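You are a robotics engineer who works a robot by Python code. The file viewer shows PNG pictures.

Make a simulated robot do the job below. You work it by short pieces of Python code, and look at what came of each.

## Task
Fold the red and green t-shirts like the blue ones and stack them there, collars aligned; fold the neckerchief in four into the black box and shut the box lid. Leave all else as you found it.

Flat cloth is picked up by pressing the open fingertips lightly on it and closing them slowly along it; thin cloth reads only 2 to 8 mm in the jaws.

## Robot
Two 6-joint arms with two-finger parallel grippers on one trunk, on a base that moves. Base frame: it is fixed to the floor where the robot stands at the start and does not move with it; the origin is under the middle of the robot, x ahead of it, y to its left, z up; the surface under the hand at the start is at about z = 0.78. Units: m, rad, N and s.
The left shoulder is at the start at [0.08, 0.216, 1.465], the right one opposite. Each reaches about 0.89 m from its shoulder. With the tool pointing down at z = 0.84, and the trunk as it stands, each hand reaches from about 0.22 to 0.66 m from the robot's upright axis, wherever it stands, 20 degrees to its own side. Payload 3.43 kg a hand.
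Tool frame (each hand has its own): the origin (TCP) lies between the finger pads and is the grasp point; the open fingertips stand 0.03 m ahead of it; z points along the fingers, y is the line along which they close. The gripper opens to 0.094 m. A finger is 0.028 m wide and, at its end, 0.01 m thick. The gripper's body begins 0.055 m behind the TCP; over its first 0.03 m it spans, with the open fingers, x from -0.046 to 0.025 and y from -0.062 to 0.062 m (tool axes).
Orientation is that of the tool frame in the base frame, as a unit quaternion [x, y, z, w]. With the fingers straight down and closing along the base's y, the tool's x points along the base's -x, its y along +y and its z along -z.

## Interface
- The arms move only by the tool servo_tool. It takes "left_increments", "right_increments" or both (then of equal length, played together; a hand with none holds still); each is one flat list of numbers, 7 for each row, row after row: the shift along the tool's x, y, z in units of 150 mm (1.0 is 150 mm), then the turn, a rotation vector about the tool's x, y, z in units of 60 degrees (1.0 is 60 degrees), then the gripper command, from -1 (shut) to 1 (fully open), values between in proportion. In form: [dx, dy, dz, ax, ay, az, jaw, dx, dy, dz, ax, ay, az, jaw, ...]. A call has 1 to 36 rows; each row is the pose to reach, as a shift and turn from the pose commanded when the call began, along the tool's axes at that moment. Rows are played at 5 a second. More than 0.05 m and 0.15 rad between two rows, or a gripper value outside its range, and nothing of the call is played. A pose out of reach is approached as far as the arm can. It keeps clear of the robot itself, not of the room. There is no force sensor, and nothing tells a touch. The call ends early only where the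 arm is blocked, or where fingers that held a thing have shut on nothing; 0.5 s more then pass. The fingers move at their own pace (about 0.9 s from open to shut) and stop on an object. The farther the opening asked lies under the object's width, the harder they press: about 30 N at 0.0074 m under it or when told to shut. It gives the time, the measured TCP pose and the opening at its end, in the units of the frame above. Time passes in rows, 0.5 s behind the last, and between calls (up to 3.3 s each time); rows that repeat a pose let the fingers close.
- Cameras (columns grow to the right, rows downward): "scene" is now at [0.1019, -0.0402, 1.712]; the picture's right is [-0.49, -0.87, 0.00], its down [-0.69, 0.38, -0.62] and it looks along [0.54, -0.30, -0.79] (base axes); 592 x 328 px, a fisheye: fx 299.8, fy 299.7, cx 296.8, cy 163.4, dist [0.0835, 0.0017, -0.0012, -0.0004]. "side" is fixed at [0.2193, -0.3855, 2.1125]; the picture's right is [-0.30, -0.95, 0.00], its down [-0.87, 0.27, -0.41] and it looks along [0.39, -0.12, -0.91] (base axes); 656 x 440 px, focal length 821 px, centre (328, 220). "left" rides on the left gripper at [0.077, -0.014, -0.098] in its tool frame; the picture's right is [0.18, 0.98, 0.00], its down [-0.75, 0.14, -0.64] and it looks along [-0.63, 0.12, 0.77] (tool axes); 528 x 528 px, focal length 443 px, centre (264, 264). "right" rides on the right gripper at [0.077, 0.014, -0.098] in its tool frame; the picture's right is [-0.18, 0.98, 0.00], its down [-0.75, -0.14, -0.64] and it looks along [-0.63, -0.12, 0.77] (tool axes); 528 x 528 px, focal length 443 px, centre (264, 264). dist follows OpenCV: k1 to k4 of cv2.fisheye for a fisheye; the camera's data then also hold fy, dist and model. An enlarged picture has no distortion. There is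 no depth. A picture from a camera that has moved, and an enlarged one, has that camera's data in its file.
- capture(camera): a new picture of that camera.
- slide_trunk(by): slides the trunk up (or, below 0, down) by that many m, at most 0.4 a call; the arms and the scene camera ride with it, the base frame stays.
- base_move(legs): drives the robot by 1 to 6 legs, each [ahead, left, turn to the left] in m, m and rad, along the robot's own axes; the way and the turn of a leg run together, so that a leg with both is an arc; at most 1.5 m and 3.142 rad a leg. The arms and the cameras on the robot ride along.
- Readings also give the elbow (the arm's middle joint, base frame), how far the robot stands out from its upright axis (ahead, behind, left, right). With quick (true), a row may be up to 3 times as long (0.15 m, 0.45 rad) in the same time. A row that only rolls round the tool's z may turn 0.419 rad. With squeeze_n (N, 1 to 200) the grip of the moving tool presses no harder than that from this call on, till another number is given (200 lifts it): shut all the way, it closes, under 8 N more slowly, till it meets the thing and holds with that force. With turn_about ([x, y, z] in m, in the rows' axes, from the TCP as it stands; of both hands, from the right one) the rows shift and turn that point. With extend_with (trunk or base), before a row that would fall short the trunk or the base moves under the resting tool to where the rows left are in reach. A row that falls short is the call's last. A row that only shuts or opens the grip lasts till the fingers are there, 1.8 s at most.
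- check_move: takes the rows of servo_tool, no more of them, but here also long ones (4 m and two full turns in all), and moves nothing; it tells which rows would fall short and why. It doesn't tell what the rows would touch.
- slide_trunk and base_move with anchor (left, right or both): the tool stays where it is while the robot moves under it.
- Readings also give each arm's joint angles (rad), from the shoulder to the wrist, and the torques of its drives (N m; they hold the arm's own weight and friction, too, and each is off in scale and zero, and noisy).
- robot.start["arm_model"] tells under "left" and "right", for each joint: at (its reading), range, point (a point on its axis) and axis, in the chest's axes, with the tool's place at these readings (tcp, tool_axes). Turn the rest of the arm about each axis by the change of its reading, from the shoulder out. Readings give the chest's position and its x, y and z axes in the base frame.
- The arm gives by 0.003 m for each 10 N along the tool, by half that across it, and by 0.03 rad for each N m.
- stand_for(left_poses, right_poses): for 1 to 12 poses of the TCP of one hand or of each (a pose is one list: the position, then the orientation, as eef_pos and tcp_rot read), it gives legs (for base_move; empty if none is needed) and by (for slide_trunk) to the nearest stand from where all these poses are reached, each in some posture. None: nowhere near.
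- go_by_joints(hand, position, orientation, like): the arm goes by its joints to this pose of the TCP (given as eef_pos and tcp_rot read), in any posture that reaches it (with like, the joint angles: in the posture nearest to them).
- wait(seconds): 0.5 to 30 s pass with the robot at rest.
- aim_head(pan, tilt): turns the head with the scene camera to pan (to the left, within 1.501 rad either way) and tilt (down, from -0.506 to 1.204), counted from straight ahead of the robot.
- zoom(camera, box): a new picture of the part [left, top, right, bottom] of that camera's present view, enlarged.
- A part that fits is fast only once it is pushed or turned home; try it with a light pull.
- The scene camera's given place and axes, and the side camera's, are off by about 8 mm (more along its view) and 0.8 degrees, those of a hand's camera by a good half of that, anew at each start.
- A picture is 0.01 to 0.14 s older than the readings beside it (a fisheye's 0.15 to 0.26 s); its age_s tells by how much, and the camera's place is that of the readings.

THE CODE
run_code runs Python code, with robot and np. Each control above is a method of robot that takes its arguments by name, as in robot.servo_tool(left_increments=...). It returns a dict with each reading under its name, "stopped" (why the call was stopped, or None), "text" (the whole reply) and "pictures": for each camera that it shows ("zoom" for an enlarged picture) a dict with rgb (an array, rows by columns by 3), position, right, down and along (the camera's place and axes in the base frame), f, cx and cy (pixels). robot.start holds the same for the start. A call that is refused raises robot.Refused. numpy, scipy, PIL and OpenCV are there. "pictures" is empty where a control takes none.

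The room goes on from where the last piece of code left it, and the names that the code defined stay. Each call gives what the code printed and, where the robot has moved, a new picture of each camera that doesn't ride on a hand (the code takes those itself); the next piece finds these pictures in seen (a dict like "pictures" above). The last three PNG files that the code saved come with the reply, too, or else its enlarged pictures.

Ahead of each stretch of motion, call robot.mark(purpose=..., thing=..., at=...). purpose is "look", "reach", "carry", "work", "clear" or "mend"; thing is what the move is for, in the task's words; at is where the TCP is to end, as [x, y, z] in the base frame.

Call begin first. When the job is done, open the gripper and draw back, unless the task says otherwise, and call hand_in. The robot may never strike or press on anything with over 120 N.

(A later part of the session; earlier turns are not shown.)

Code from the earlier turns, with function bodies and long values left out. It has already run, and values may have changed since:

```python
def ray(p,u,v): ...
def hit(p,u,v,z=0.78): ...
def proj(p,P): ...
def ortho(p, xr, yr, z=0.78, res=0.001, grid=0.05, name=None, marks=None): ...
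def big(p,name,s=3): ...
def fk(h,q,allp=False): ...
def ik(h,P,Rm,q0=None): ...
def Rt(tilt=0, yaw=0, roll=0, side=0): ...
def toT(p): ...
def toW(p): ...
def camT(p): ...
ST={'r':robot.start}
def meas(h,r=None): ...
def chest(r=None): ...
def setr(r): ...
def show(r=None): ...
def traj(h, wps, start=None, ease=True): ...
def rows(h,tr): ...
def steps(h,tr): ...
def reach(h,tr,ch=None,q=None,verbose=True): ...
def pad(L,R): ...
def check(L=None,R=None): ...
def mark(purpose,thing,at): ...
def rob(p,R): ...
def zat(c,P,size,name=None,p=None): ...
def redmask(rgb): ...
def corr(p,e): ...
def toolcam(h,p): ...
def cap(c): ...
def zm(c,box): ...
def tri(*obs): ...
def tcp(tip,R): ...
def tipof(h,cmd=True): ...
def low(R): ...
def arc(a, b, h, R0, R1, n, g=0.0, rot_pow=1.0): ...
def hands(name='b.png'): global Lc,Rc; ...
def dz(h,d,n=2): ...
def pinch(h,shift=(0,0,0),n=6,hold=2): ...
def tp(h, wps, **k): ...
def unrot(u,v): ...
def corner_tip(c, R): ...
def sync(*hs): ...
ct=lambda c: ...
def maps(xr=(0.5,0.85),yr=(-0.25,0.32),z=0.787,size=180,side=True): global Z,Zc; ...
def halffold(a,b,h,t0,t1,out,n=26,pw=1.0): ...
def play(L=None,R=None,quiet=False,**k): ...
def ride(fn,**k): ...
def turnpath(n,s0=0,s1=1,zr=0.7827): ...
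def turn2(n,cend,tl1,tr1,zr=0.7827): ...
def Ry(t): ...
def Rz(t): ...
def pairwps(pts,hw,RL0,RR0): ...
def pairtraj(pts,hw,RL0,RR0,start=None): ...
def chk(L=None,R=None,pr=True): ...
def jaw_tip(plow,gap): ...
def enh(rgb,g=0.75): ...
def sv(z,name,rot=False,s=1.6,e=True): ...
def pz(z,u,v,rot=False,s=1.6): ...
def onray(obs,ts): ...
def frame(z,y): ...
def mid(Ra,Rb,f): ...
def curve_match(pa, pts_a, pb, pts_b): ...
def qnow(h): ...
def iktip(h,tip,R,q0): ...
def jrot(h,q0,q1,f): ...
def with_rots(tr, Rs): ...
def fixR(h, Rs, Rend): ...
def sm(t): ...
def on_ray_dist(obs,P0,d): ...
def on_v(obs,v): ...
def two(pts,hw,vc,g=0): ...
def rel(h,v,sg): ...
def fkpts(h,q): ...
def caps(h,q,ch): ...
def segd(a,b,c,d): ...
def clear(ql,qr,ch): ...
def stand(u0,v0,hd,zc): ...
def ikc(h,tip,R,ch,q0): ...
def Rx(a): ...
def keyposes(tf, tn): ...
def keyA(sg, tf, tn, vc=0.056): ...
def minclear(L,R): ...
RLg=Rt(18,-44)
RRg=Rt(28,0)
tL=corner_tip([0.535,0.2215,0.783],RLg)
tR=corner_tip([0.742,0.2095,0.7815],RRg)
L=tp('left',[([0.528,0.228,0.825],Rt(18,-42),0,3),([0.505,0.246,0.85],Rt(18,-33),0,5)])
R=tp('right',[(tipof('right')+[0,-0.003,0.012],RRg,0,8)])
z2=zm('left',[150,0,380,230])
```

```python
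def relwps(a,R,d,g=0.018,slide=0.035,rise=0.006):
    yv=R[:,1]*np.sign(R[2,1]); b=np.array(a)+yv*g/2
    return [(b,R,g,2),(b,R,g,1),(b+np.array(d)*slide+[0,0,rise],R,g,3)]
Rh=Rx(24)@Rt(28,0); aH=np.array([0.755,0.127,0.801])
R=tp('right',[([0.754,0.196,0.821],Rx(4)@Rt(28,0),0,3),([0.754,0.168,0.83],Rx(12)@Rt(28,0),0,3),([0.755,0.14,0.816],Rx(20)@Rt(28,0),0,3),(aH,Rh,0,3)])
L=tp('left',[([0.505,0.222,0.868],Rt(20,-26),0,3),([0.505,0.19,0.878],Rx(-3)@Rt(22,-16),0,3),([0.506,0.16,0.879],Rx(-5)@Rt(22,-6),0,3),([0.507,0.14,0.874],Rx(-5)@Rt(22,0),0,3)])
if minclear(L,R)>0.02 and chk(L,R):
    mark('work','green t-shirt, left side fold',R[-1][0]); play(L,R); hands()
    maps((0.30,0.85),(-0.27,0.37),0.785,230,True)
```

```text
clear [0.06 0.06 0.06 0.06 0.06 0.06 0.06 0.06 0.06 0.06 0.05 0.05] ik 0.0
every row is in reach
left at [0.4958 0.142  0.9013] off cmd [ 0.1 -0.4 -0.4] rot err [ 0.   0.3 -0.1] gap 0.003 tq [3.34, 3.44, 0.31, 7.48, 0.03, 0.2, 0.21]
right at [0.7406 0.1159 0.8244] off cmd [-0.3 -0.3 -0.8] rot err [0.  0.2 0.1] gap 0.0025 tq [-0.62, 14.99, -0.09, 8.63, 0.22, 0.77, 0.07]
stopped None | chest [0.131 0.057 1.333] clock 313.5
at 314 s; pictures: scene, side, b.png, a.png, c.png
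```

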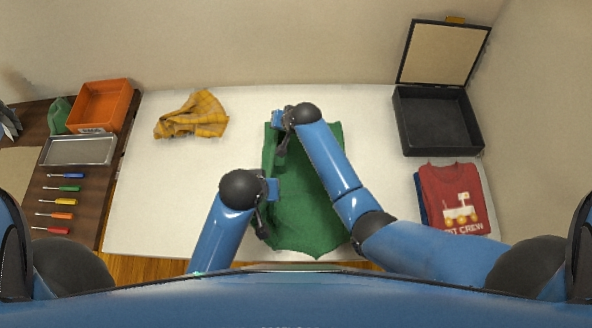

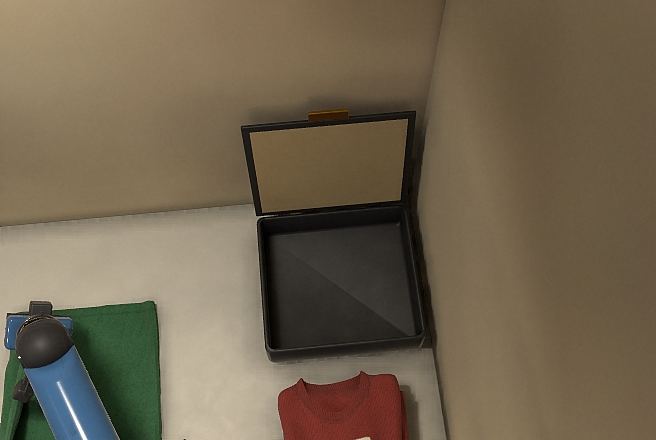

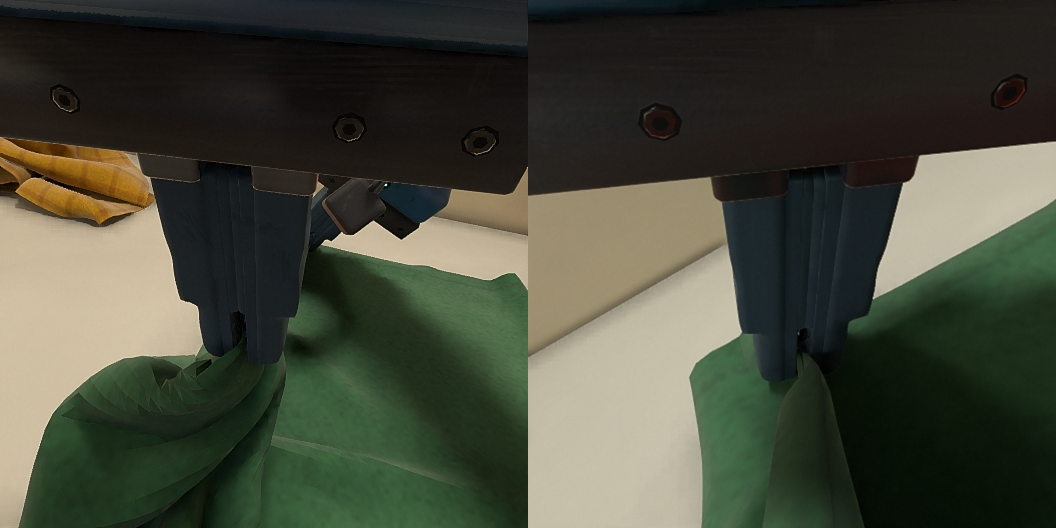

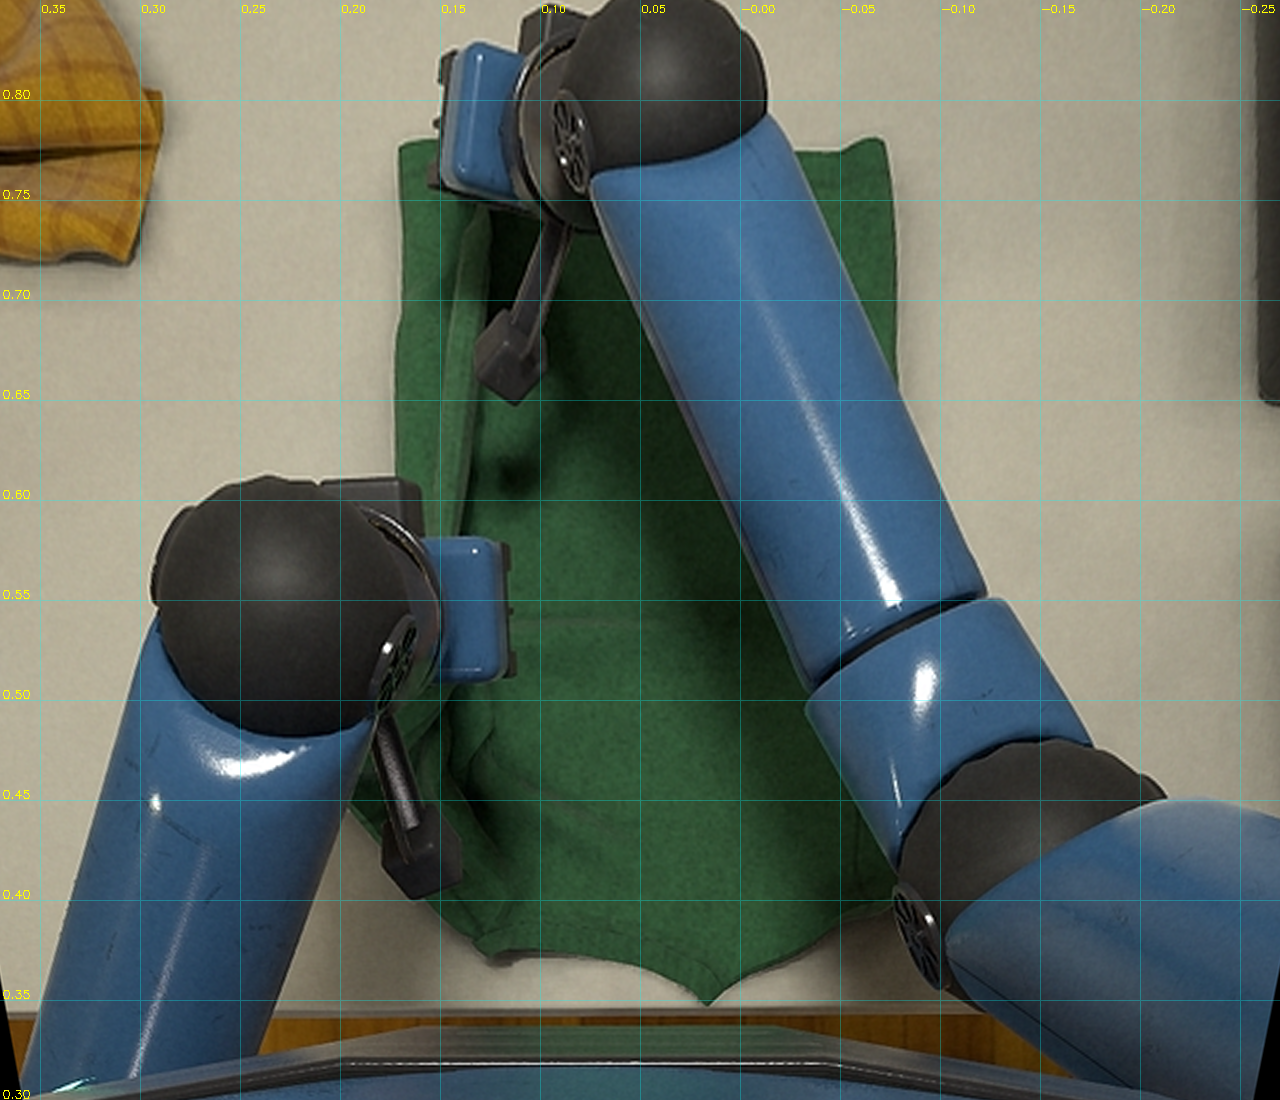

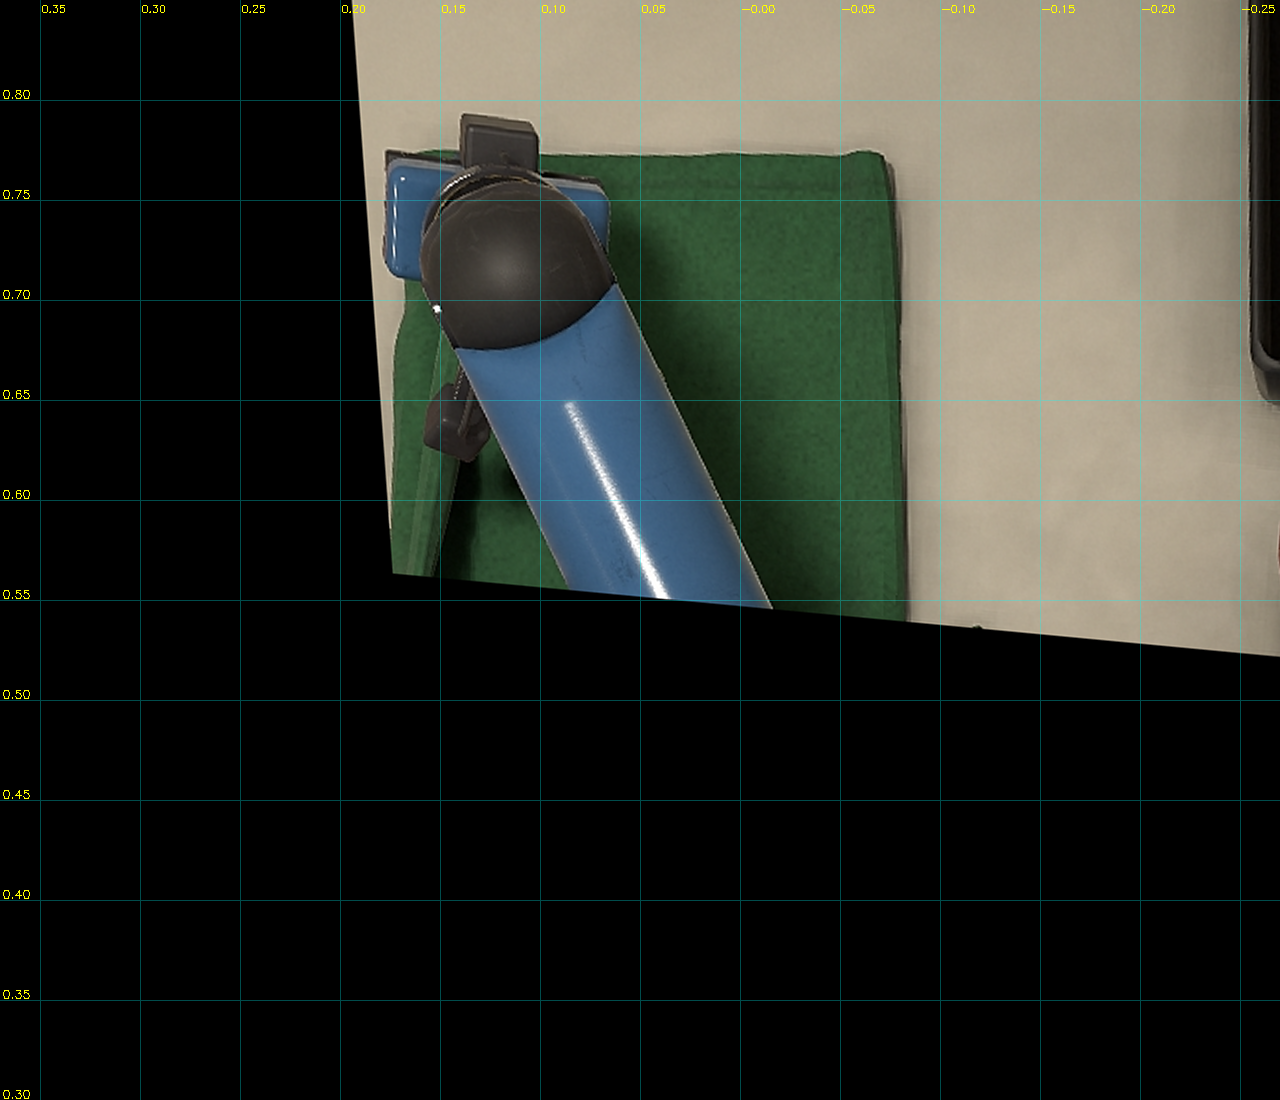

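```python
R=tp('right',relwps(aH,Rh,[0,-1,0])+[([0.73,0.02,0.85],Rx(20)@Rt(26,5),0.03,3),([0.60,-0.15,0.88],Rx(14)@Rt(22,18),0.034,5),([0.51,-0.21,0.875],Rx(12)@Rt(18,32),0.034,5)])
Rs=Rx(30)@Rt(18,28); aS=np.array([0.508,0.064,0.808])
t0=tipof('left')
L=tp('left',[(t0,None,0,8),([0.507,0.11,0.868],Rx(4)@Rt(20,10),0,4),([0.508,0.08,0.845],Rx(18)@Rt(18,20),0,4),(aS,Rs,0,5)])
print(len(L),len(R))
if minclear(L,R)>0.015 and chk(L,R):
    mark('work','green t-shirt, left side fold',L[-1][0]); play(L,R); hands()
    maps((0.30,0.85),(-0.27,0.37),0.785,230,False)
    Za=zat('scene',[0.47,0.1,0.8],100); sv(Za,'c.png')
```

```text
21 19
clear [0.05 0.05 0.05 0.05 0.06 0.07 0.08 0.1  0.12 0.13 0.13 0.12 0.12 0.12
 0.12 0.11 0.1  0.09 0.07 0.06 0.05] ik 0.0081
left hand would fall short: row 18, 19, 20 (row 18: joint 5 at its end (1 is at the shoulder); short by 0.011 m and 0.07 rad; the last pose is in reach with the trunk moved by 0.1 m; with extend_with the robot looks for a place from which the rows are in reach)
at 314 s; pictures: scene, side
```

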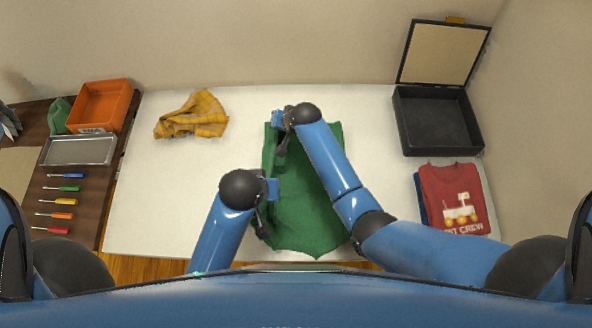

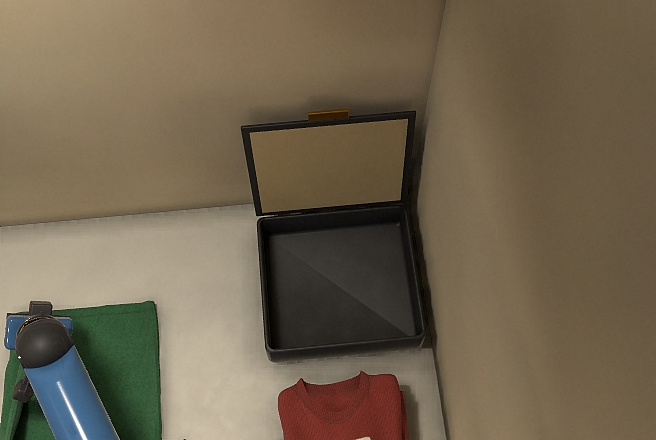

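```python
ch=chest()
for t in (20,28,35,42):
    print(t,[ (s,round(ikc('left',aS,Rt(t,26,0,s),ch,qnow('left'))[1],3), round(ikc('left',aS+[0.012,-0.035,0.015],Rt(t,26,0,s),ch,qnow('left'))[1],3)) for s in (10,16,22,28,34)])
```

```text
20 [(10, np.float64(0.0), np.float64(0.0)), (16, np.float64(0.0), np.float64(0.002)), (22, np.float64(0.009), np.float64(0.014)), (28, np.float64(0.021), np.float64(0.025)), (34, np.float64(0.031), np.float64(0.035))]
28 [(10, np.float64(0.0), np.float64(0.0)), (16, np.float64(0.0), np.float64(0.0)), (22, np.float64(0.0), np.float64(0.003)), (28, np.float64(0.009), np.float64(0.014)), (34, np.float64(0.019), np.float64(0.023))]
35 [(10, np.float64(0.0), np.float64(0.0)), (16, np.float64(0.0), np.float64(0.0)), (22, np.float64(0.0), np.float64(0.0)), (28, np.float64(0.0), np.float64(0.004)), (34, np.float64(0.009), np.float64(0.013))]
42 [(10, np.float64(0.0), np.float64(0.0)), (16, np.float64(0.0), np.float64(0.0)), (22, np.float64(0.0), np.float64(0.0)), (28, np.float64(0.0), np.float64(0.0)), (34, np.float64(0.0), np.float64(0.002))]
at 314 s; pictures: none, as the robot has not moved
```

```python
Rs=Rt(27,26,0,19); aS=np.array([0.508,0.064,0.808])
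L=tp('left',[(t0,None,0,7),([0.507,0.11,0.868],Rt(24,10,0,0),0,4),([0.508,0.08,0.845],Rt(27,20,0,9),0,4),(aS,Rs,0,4)])
if minclear(L,R)>0.015 and chk(L,R):
    mark('work','green t-shirt, left side fold',L[-1][0]); play(L,R); hands()
    maps((0.30,0.85),(-0.27,0.37),0.785,230,False)
    Za=zat('scene',[0.47,0.1,0.8],100); sv(Za,'c.png')
```

```text
clear [0.05 0.05 0.05 0.05 0.06 0.07 0.08 0.1  0.11 0.12 0.13 0.12 0.12 0.12
 0.12 0.12 0.1  0.09 0.09] ik 0.0
every row is in reach
left at [0.4996 0.0495 0.8329] off cmd [ 0.1 -0.7 -0.4] rot err [-0.1  0.   0.1] gap 0.003 tq [2.54, 10.11, -0.29, 7.42, -0.49, -0.26, 0.24]
right at [ 0.5019 -0.2206  0.9015] off cmd [-0.2  0.1 -0.4] rot err [-0.   0.1 -0.1] gap 0.0335 tq [-1.03, 5.71, -0.08, 7.27, 0.43, 0.09, 0.07]
stopped None | chest [0.131 0.056 1.333] clock 317.9
at 318 s; pictures: scene, side, b.png, a.png, c.png
```

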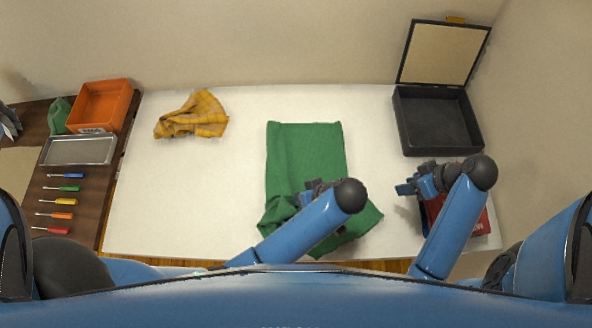

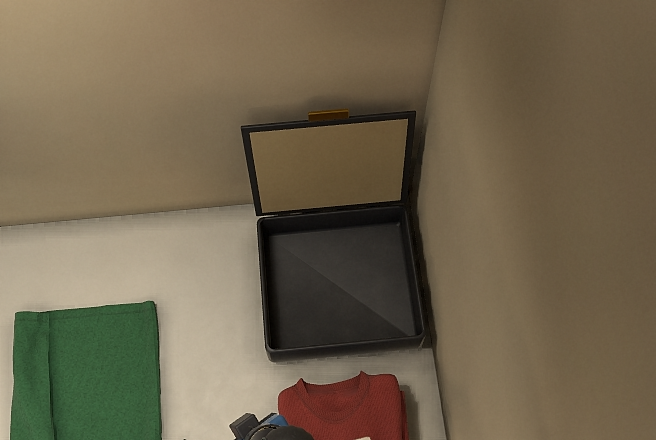

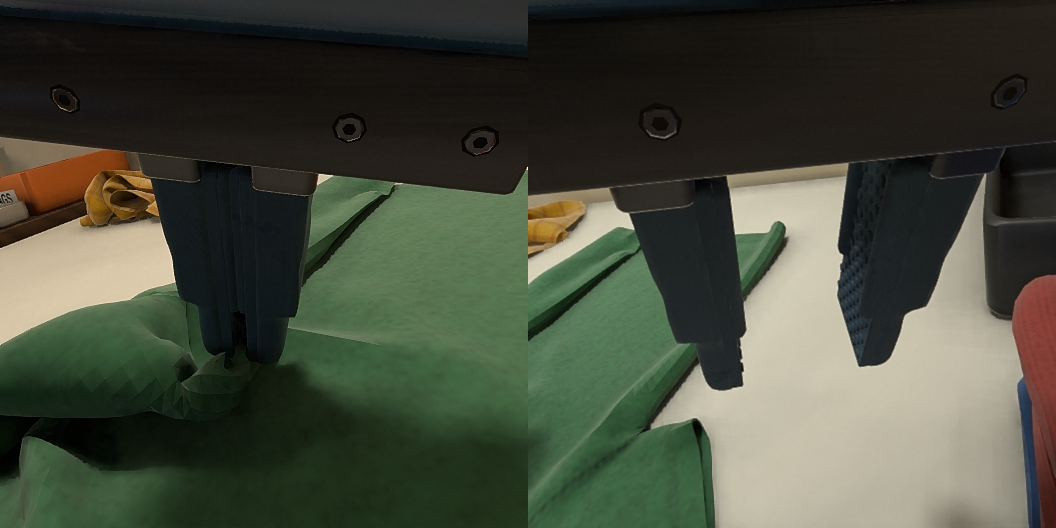

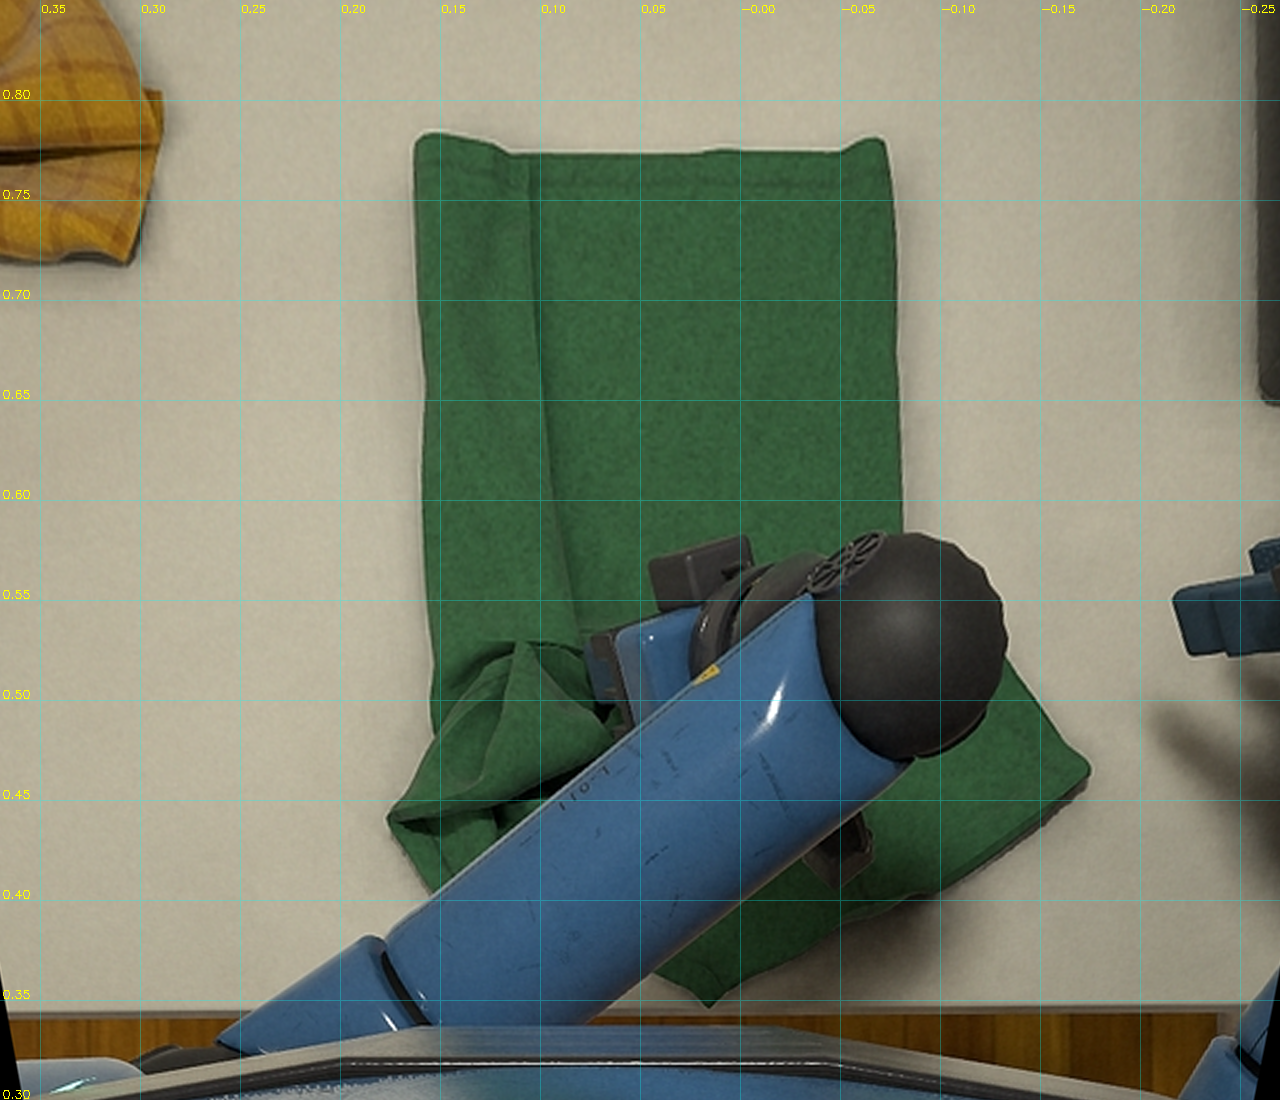

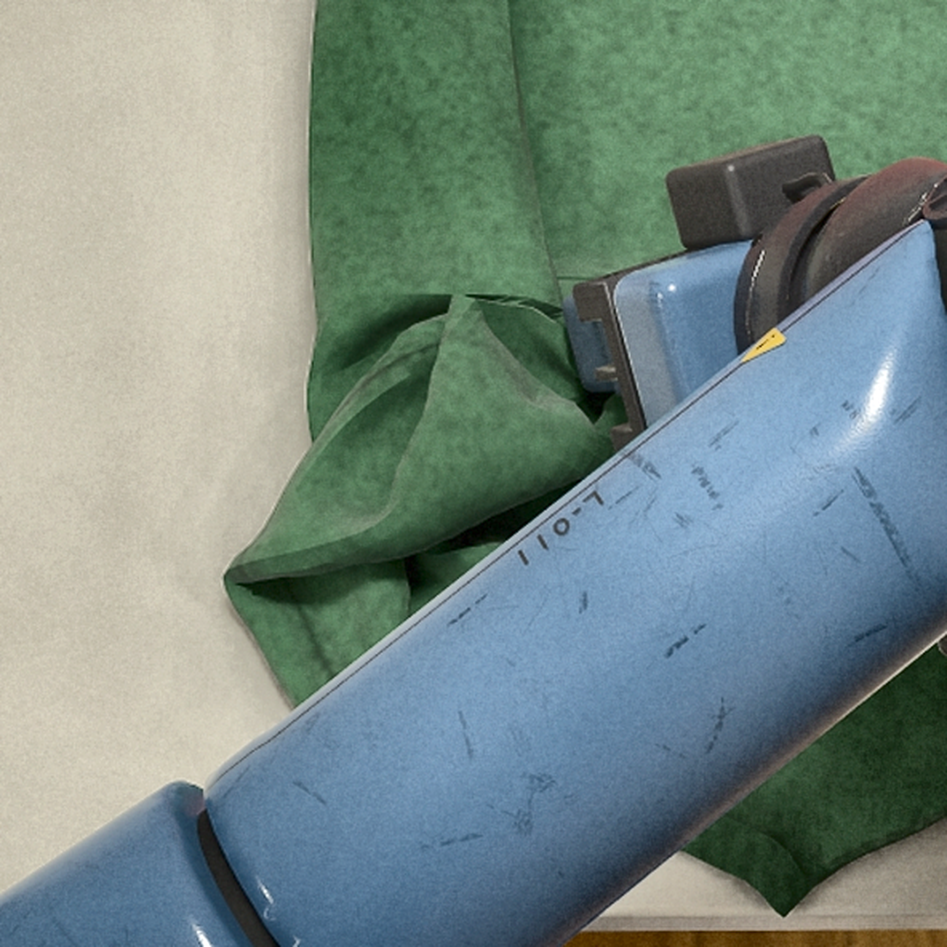

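```python
L=tp('left',relwps(aS,Rs,[0.44,-0.9,0],slide=0.028,rise=0.008)+[([0.525,0.06,0.865],Rt(22,10,0,5),0.03,3),([0.52,0.15,0.88],Rt(16,-10,0,-4),0.034,5)])
if minclear(L,None)>0.015 and chk(L):
    mark('mend','green t-shirt, left sleeve tip',L[-1][0]); play(L); hands()
    maps((0.30,0.85),(-0.27,0.37),0.785,230,False)
    Za=zat('scene',[0.47,0.1,0.8],90); sv(Za,'c.png')
```

```text
clear [0.09 0.1  0.1  0.09 0.08 0.07 0.09 0.14 0.15 0.17 0.2  0.23 0.26 0.27] ik 0.0
every row is in reach
left at [0.5121 0.153  0.9081] off cmd [-0.1 -0.4 -0.7] rot err [-0.2 -0.  -0.1] gap 0.0343 tq [2.54, 5.46, -0.49, 6.26, 0.03, 0.03, 0.31]
right at [ 0.5023 -0.2204  0.9016] off cmd [ 0.2  0.3 -0.3] rot err [-0.1  0.1 -0.2] gap 0.0335 tq [-0.7, 5.09, -0.21, 7.36, 0.5, 0.18, 0.02]
stopped None | chest [0.131 0.056 1.333] clock 321.3
at 321 s; pictures: scene, side, b.png, a.png, c.png
```

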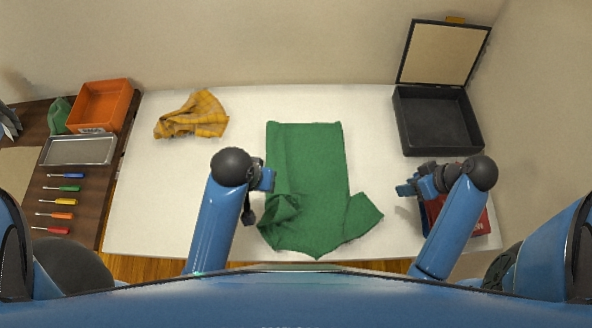

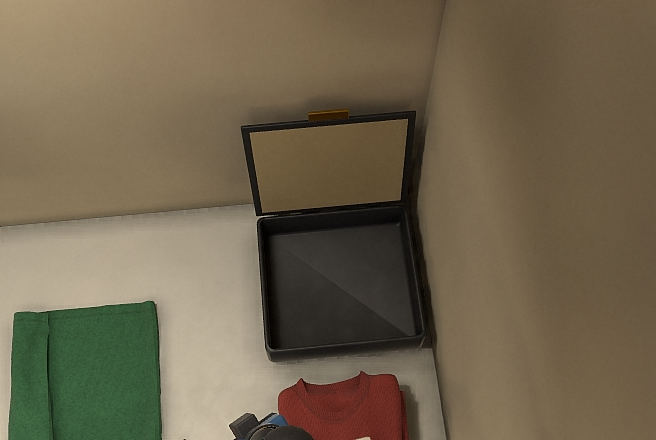

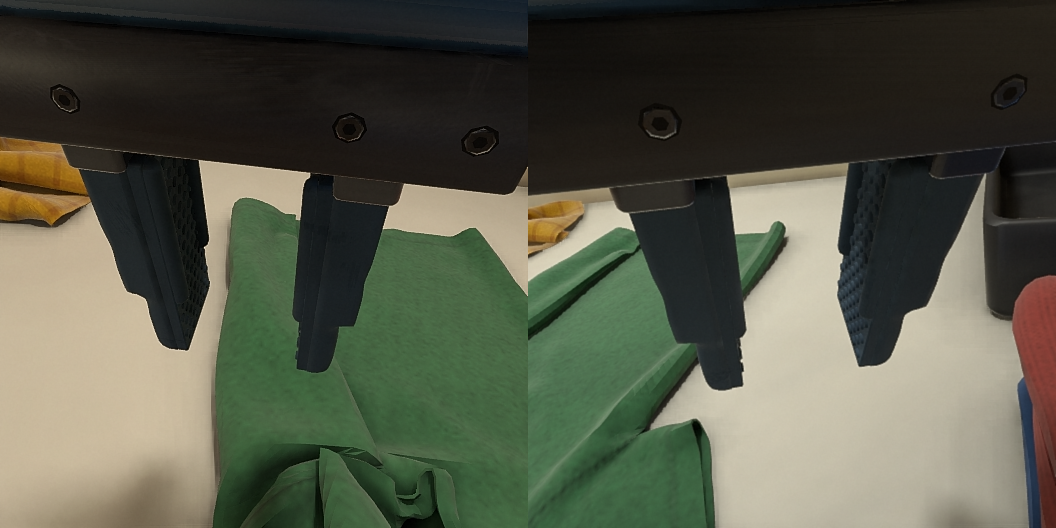

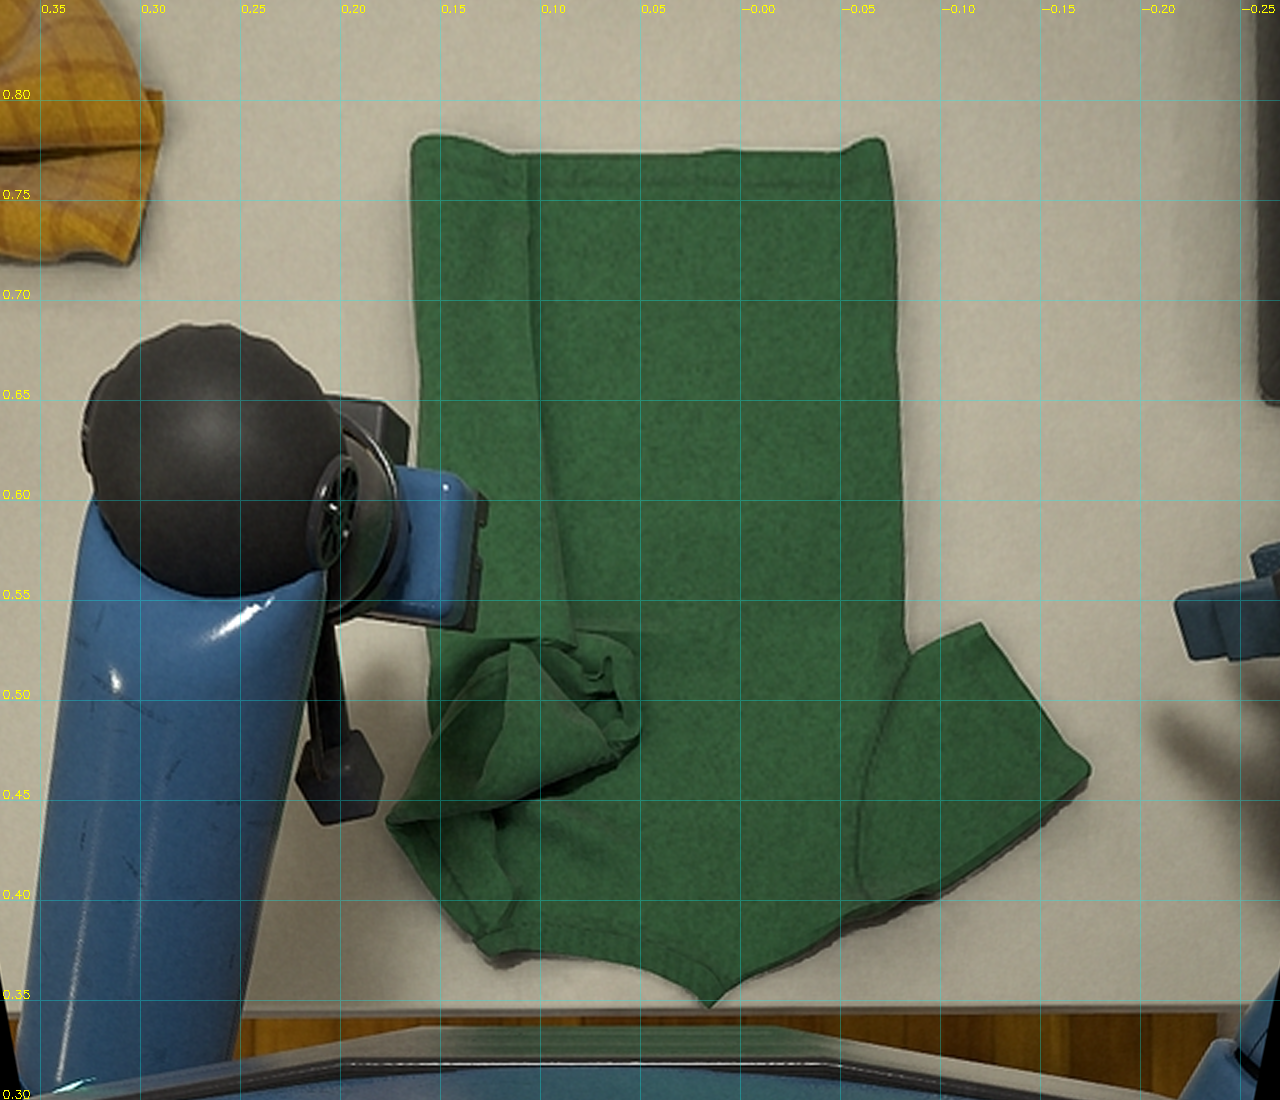

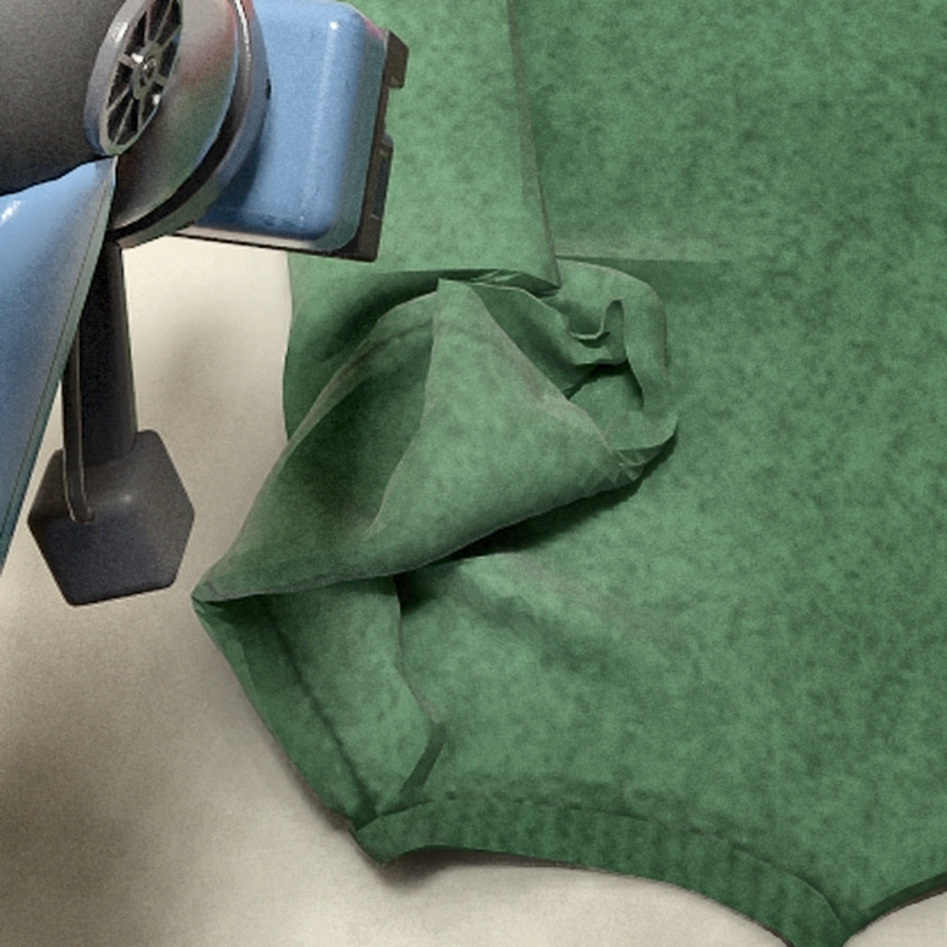

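```python
z2=zm('left',[90,0,290,130]); print(z2['rgb'].shape); sv(z2,'a.png',True,s=2)
Zb=zat('scene',[0.49,0.11,0.8],50); sv(Zb,'b.png')
print(tri(pz(Za,440,281),pz(Lc,321,449,True,1)))
```

```text
(528, 528, 3)
(array([0.5161, 0.1124, 0.8165]), [0.2, 0.2])
at 321 s; pictures: a.png, b.png
```

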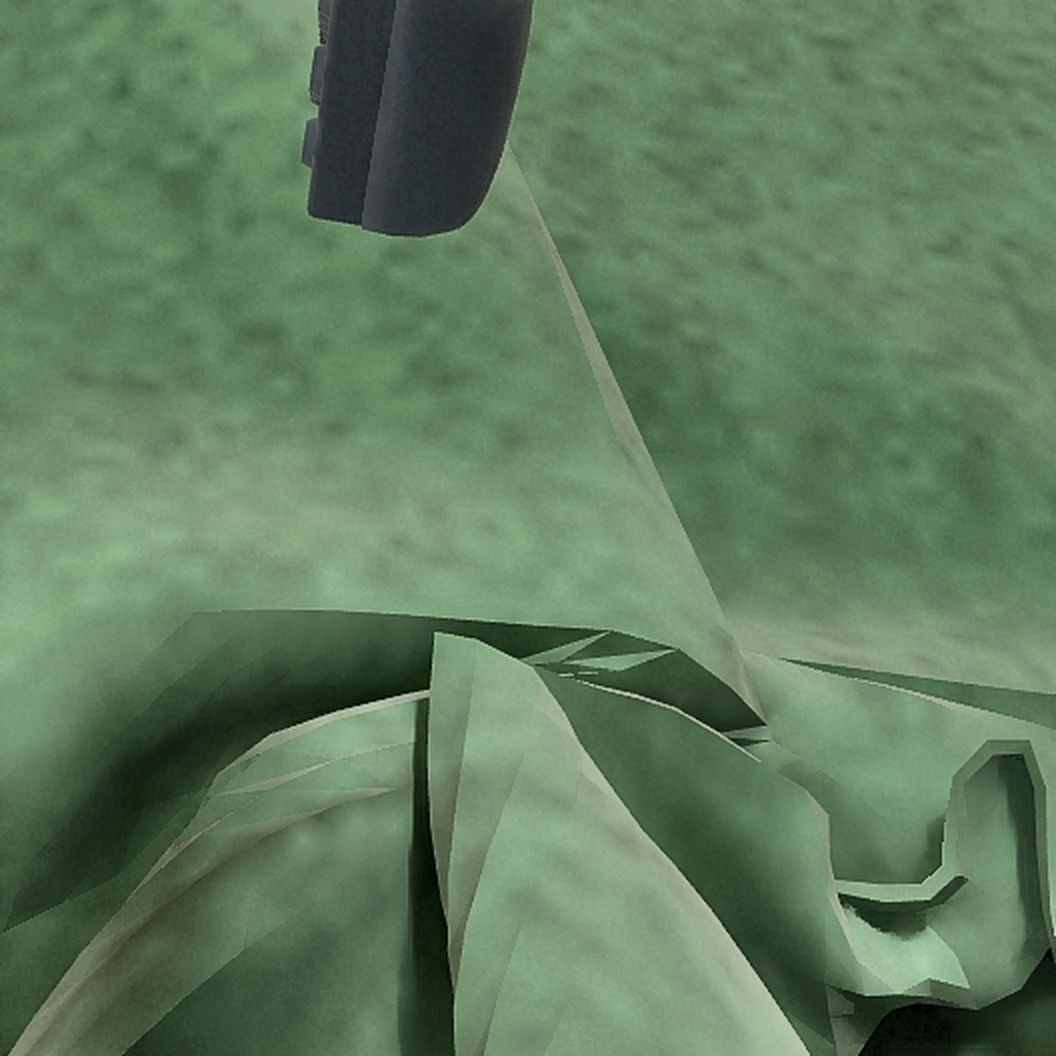

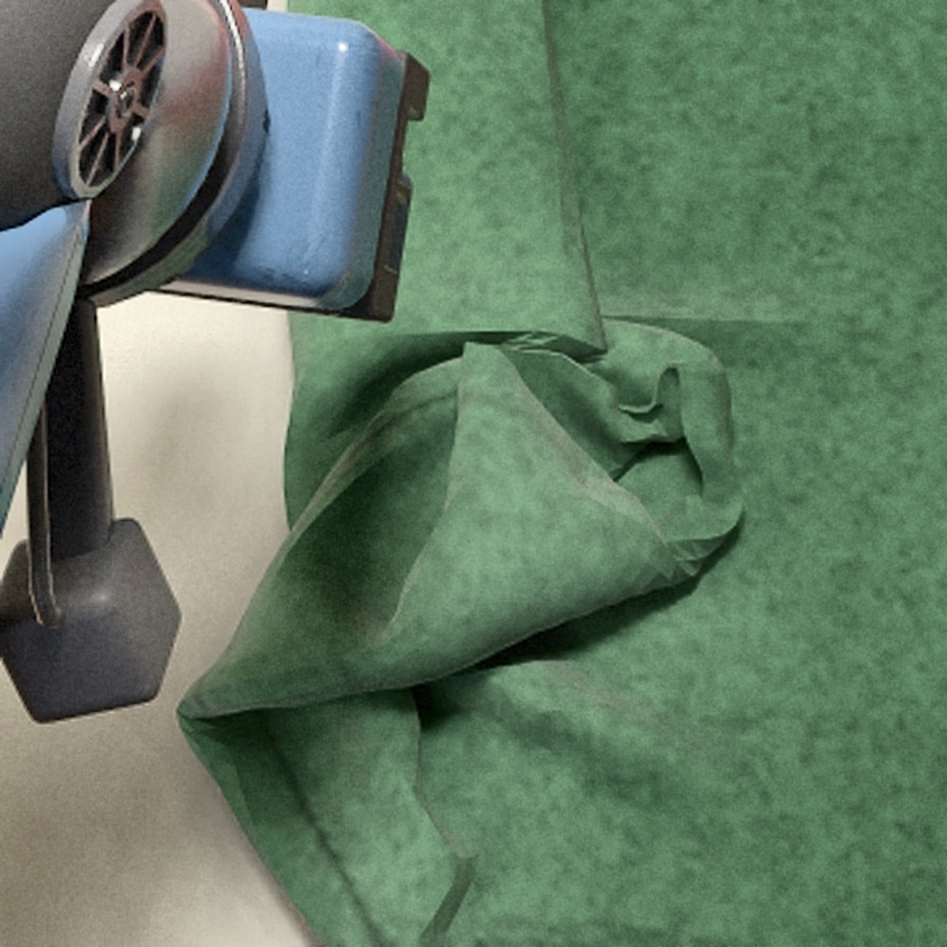

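```python
Rg=Rt(10,-3,0,-25)
L=tp('left',[([0.497,0.125,0.846],Rg,0.03,6)])
if chk(L):
    mark('mend','green t-shirt, left sleeve tip',L[-1][0]); play(L)
    zl=zm('left',[160,20,400,260]); sv(zl,'a.png',True)
    Zc2=zat('scene',[0.49,0.11,0.8],50); sv(Zc2,'b.png')
```

```text
every row is in reach
left at [0.4927 0.1379 0.8724] off cmd [ 0.3  0.2 -0.4] rot err [-0.   0.2 -0.1] gap 0.0312 tq [3.3, 3.67, -0.06, 7.07, 0.63, 0.15, 0.21]
right at [ 0.5025 -0.2206  0.9015] off cmd [ 0.4  0.2 -0.4] rot err [-0.1  0.1 -0.2] gap 0.0335 tq [-0.56, 5.25, -0.15, 7.21, 0.54, 0.15, 0.02]
stopped None | chest [0.131 0.056 1.333] clock 322.9
at 323 s; pictures: scene, side, a.png, b.png
```

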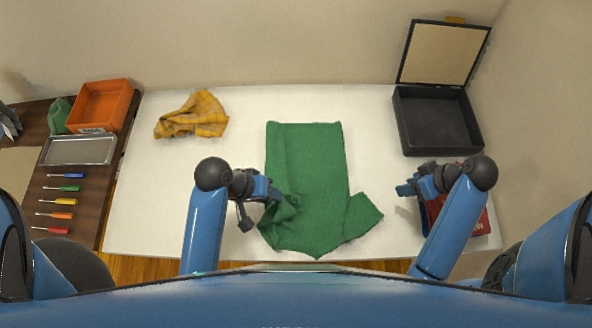

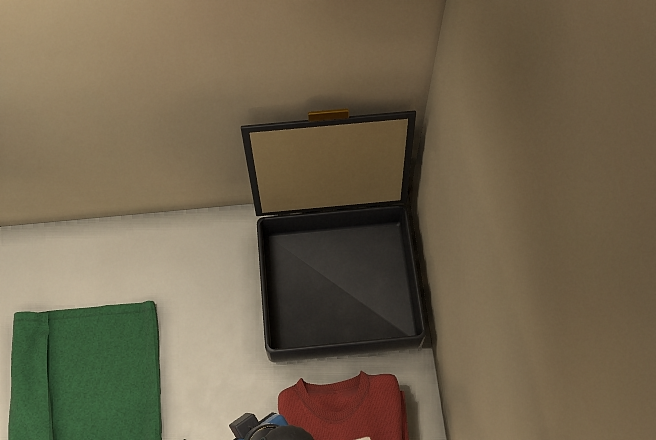

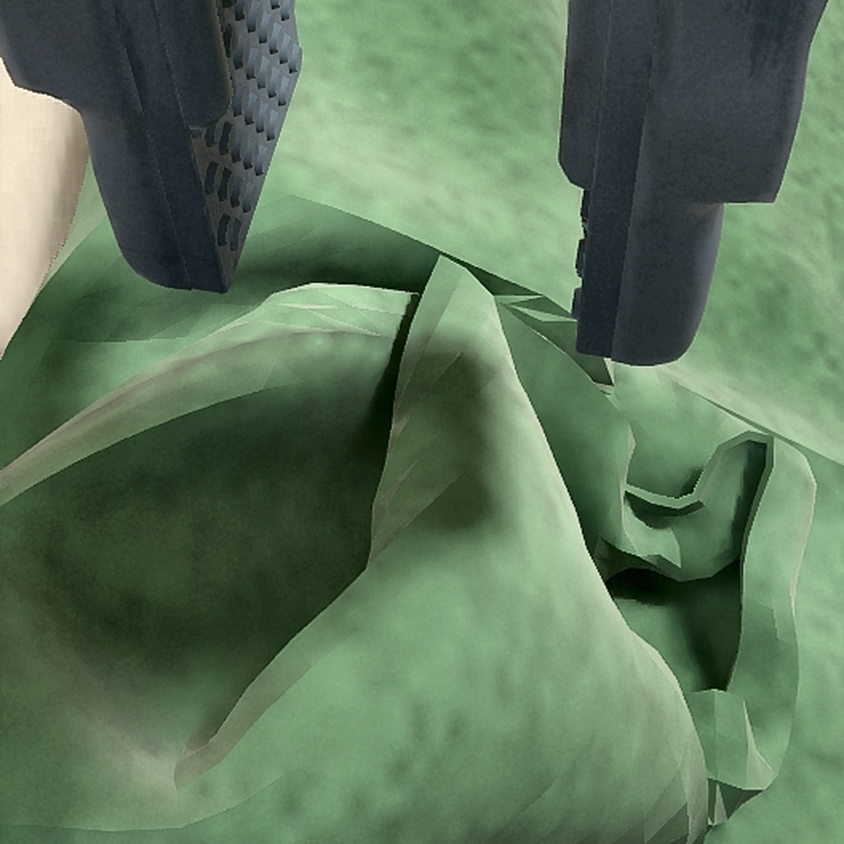

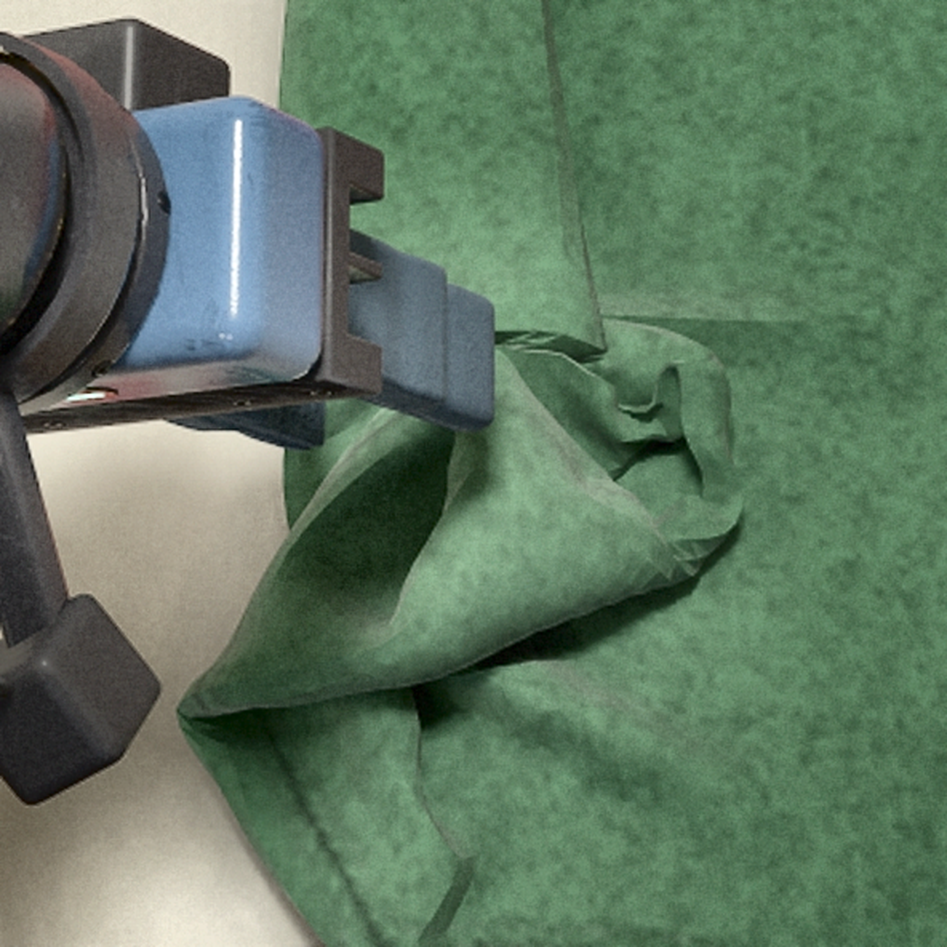

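```python
print('tip',tri(pz(Zb,465,344),pz(zl,440,257,True)))
A=lambda u,v: pz(Zb,u,v); B=lambda u,v: pz(zl,u,v,True)
curve_match(A,[(461,400),(456,450),(445,500),(420,565),(395,620)],B,[(440,257),(405,345),(393,420),(376,500),(368,568),(300,632),(235,700),(180,760)])
print('ridge'); curve_match(A,[(440,365),(400,385),(340,450)],B,[(418,294),(315,284),(230,325),(100,395),(0,470)])
print('cuff'); curve_match(A,[(500,350),(540,410),(600,478),(660,530)],B,[(440,257),(495,297),(520,380),(570,520),(630,630),(680,700),(705,780)])
print(proj(zl,np.array([0.494,0.122,0.812]))) 
```

```text
tip (array([0.5163, 0.1127, 0.8164]), [0.1, 0.1])
(461, 400) (array([0.5042, 0.1136, 0.8128]), [0.0, 0.0])
(456, 450) (array([0.4913, 0.1141, 0.8156]), [0.0, 0.0])
(445, 500) (array([0.4778, 0.1159, 0.8212]), [0.0, 0.0])
(420, 565) (array([0.4637, 0.1211, 0.8184]), [0.0, 0.0])
(395, 620) (array([0.4531, 0.1267, 0.813 ]), [0.2, 0.2])
ridge
(440, 365) (array([0.5155, 0.1192, 0.8053]), [0.0, 0.0])
(400, 385) (array([0.5065, 0.1269, 0.8155]), [0.5, 0.5])
(340, 450) (array([0.4779, 0.1359, 0.8531]), [0.4, 0.4])
cuff
(500, 350) (array([0.5156, 0.1048, 0.8145]), [0.0, 0.0])
(540, 410) (array([0.5019, 0.0956, 0.8124]), [0.0, 0.0])
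(600, 478) (array([0.4873, 0.082 , 0.8083]), [0.1, 0.1])
(660, 530) (array([0.4761, 0.0684, 0.8049]), [0.0, 0.0])
(np.float64(329.5286054009), np.float64(276.94521028359543))
at 323 s; pictures: none, as the robot has not moved
```

```python
a=np.array([0.492,0.1105,0.811]); b=np.array([0.492,0.100,0.8095])
L=tp('left',[(a+[0,0.006,0.015],Rg,0.028,2),(a,Rg,0.028,3),(b,Rg,0,6),(b,Rg,0,2),(b+[-0.006,-0.002,0.025],Rt(10,-6,0,-18),0,3)])
mark('mend','green t-shirt, left sleeve tip',tcp(b,Rg)); play(L)
zl=zm('left',[140,0,420,280]); sv(zl,'a.png',True)
Zc2=zat('scene',[0.47,0.11,0.8],70); sv(Zc2,'b.png')
```

```text
left at [0.4821 0.1073 0.862 ] off cmd [ 0.4 -0.3 -0.6] rot err [-0.1  0.2 -0.1] gap 0.0025 tq [3.05, 4.66, -0.2, 6.91, 0.44, -0.02, 0.19]
right at [ 0.5024 -0.2206  0.9015] off cmd [ 0.3  0.1 -0.4] rot err [-0.1  0.1 -0.2] gap 0.0335 tq [-0.64, 5.5, 0.07, 7.13, 0.51, 0.13, 0.02]
stopped None | chest [0.131 0.056 1.333] clock 326.5
at 327 s; pictures: scene, side, a.png, b.png
```

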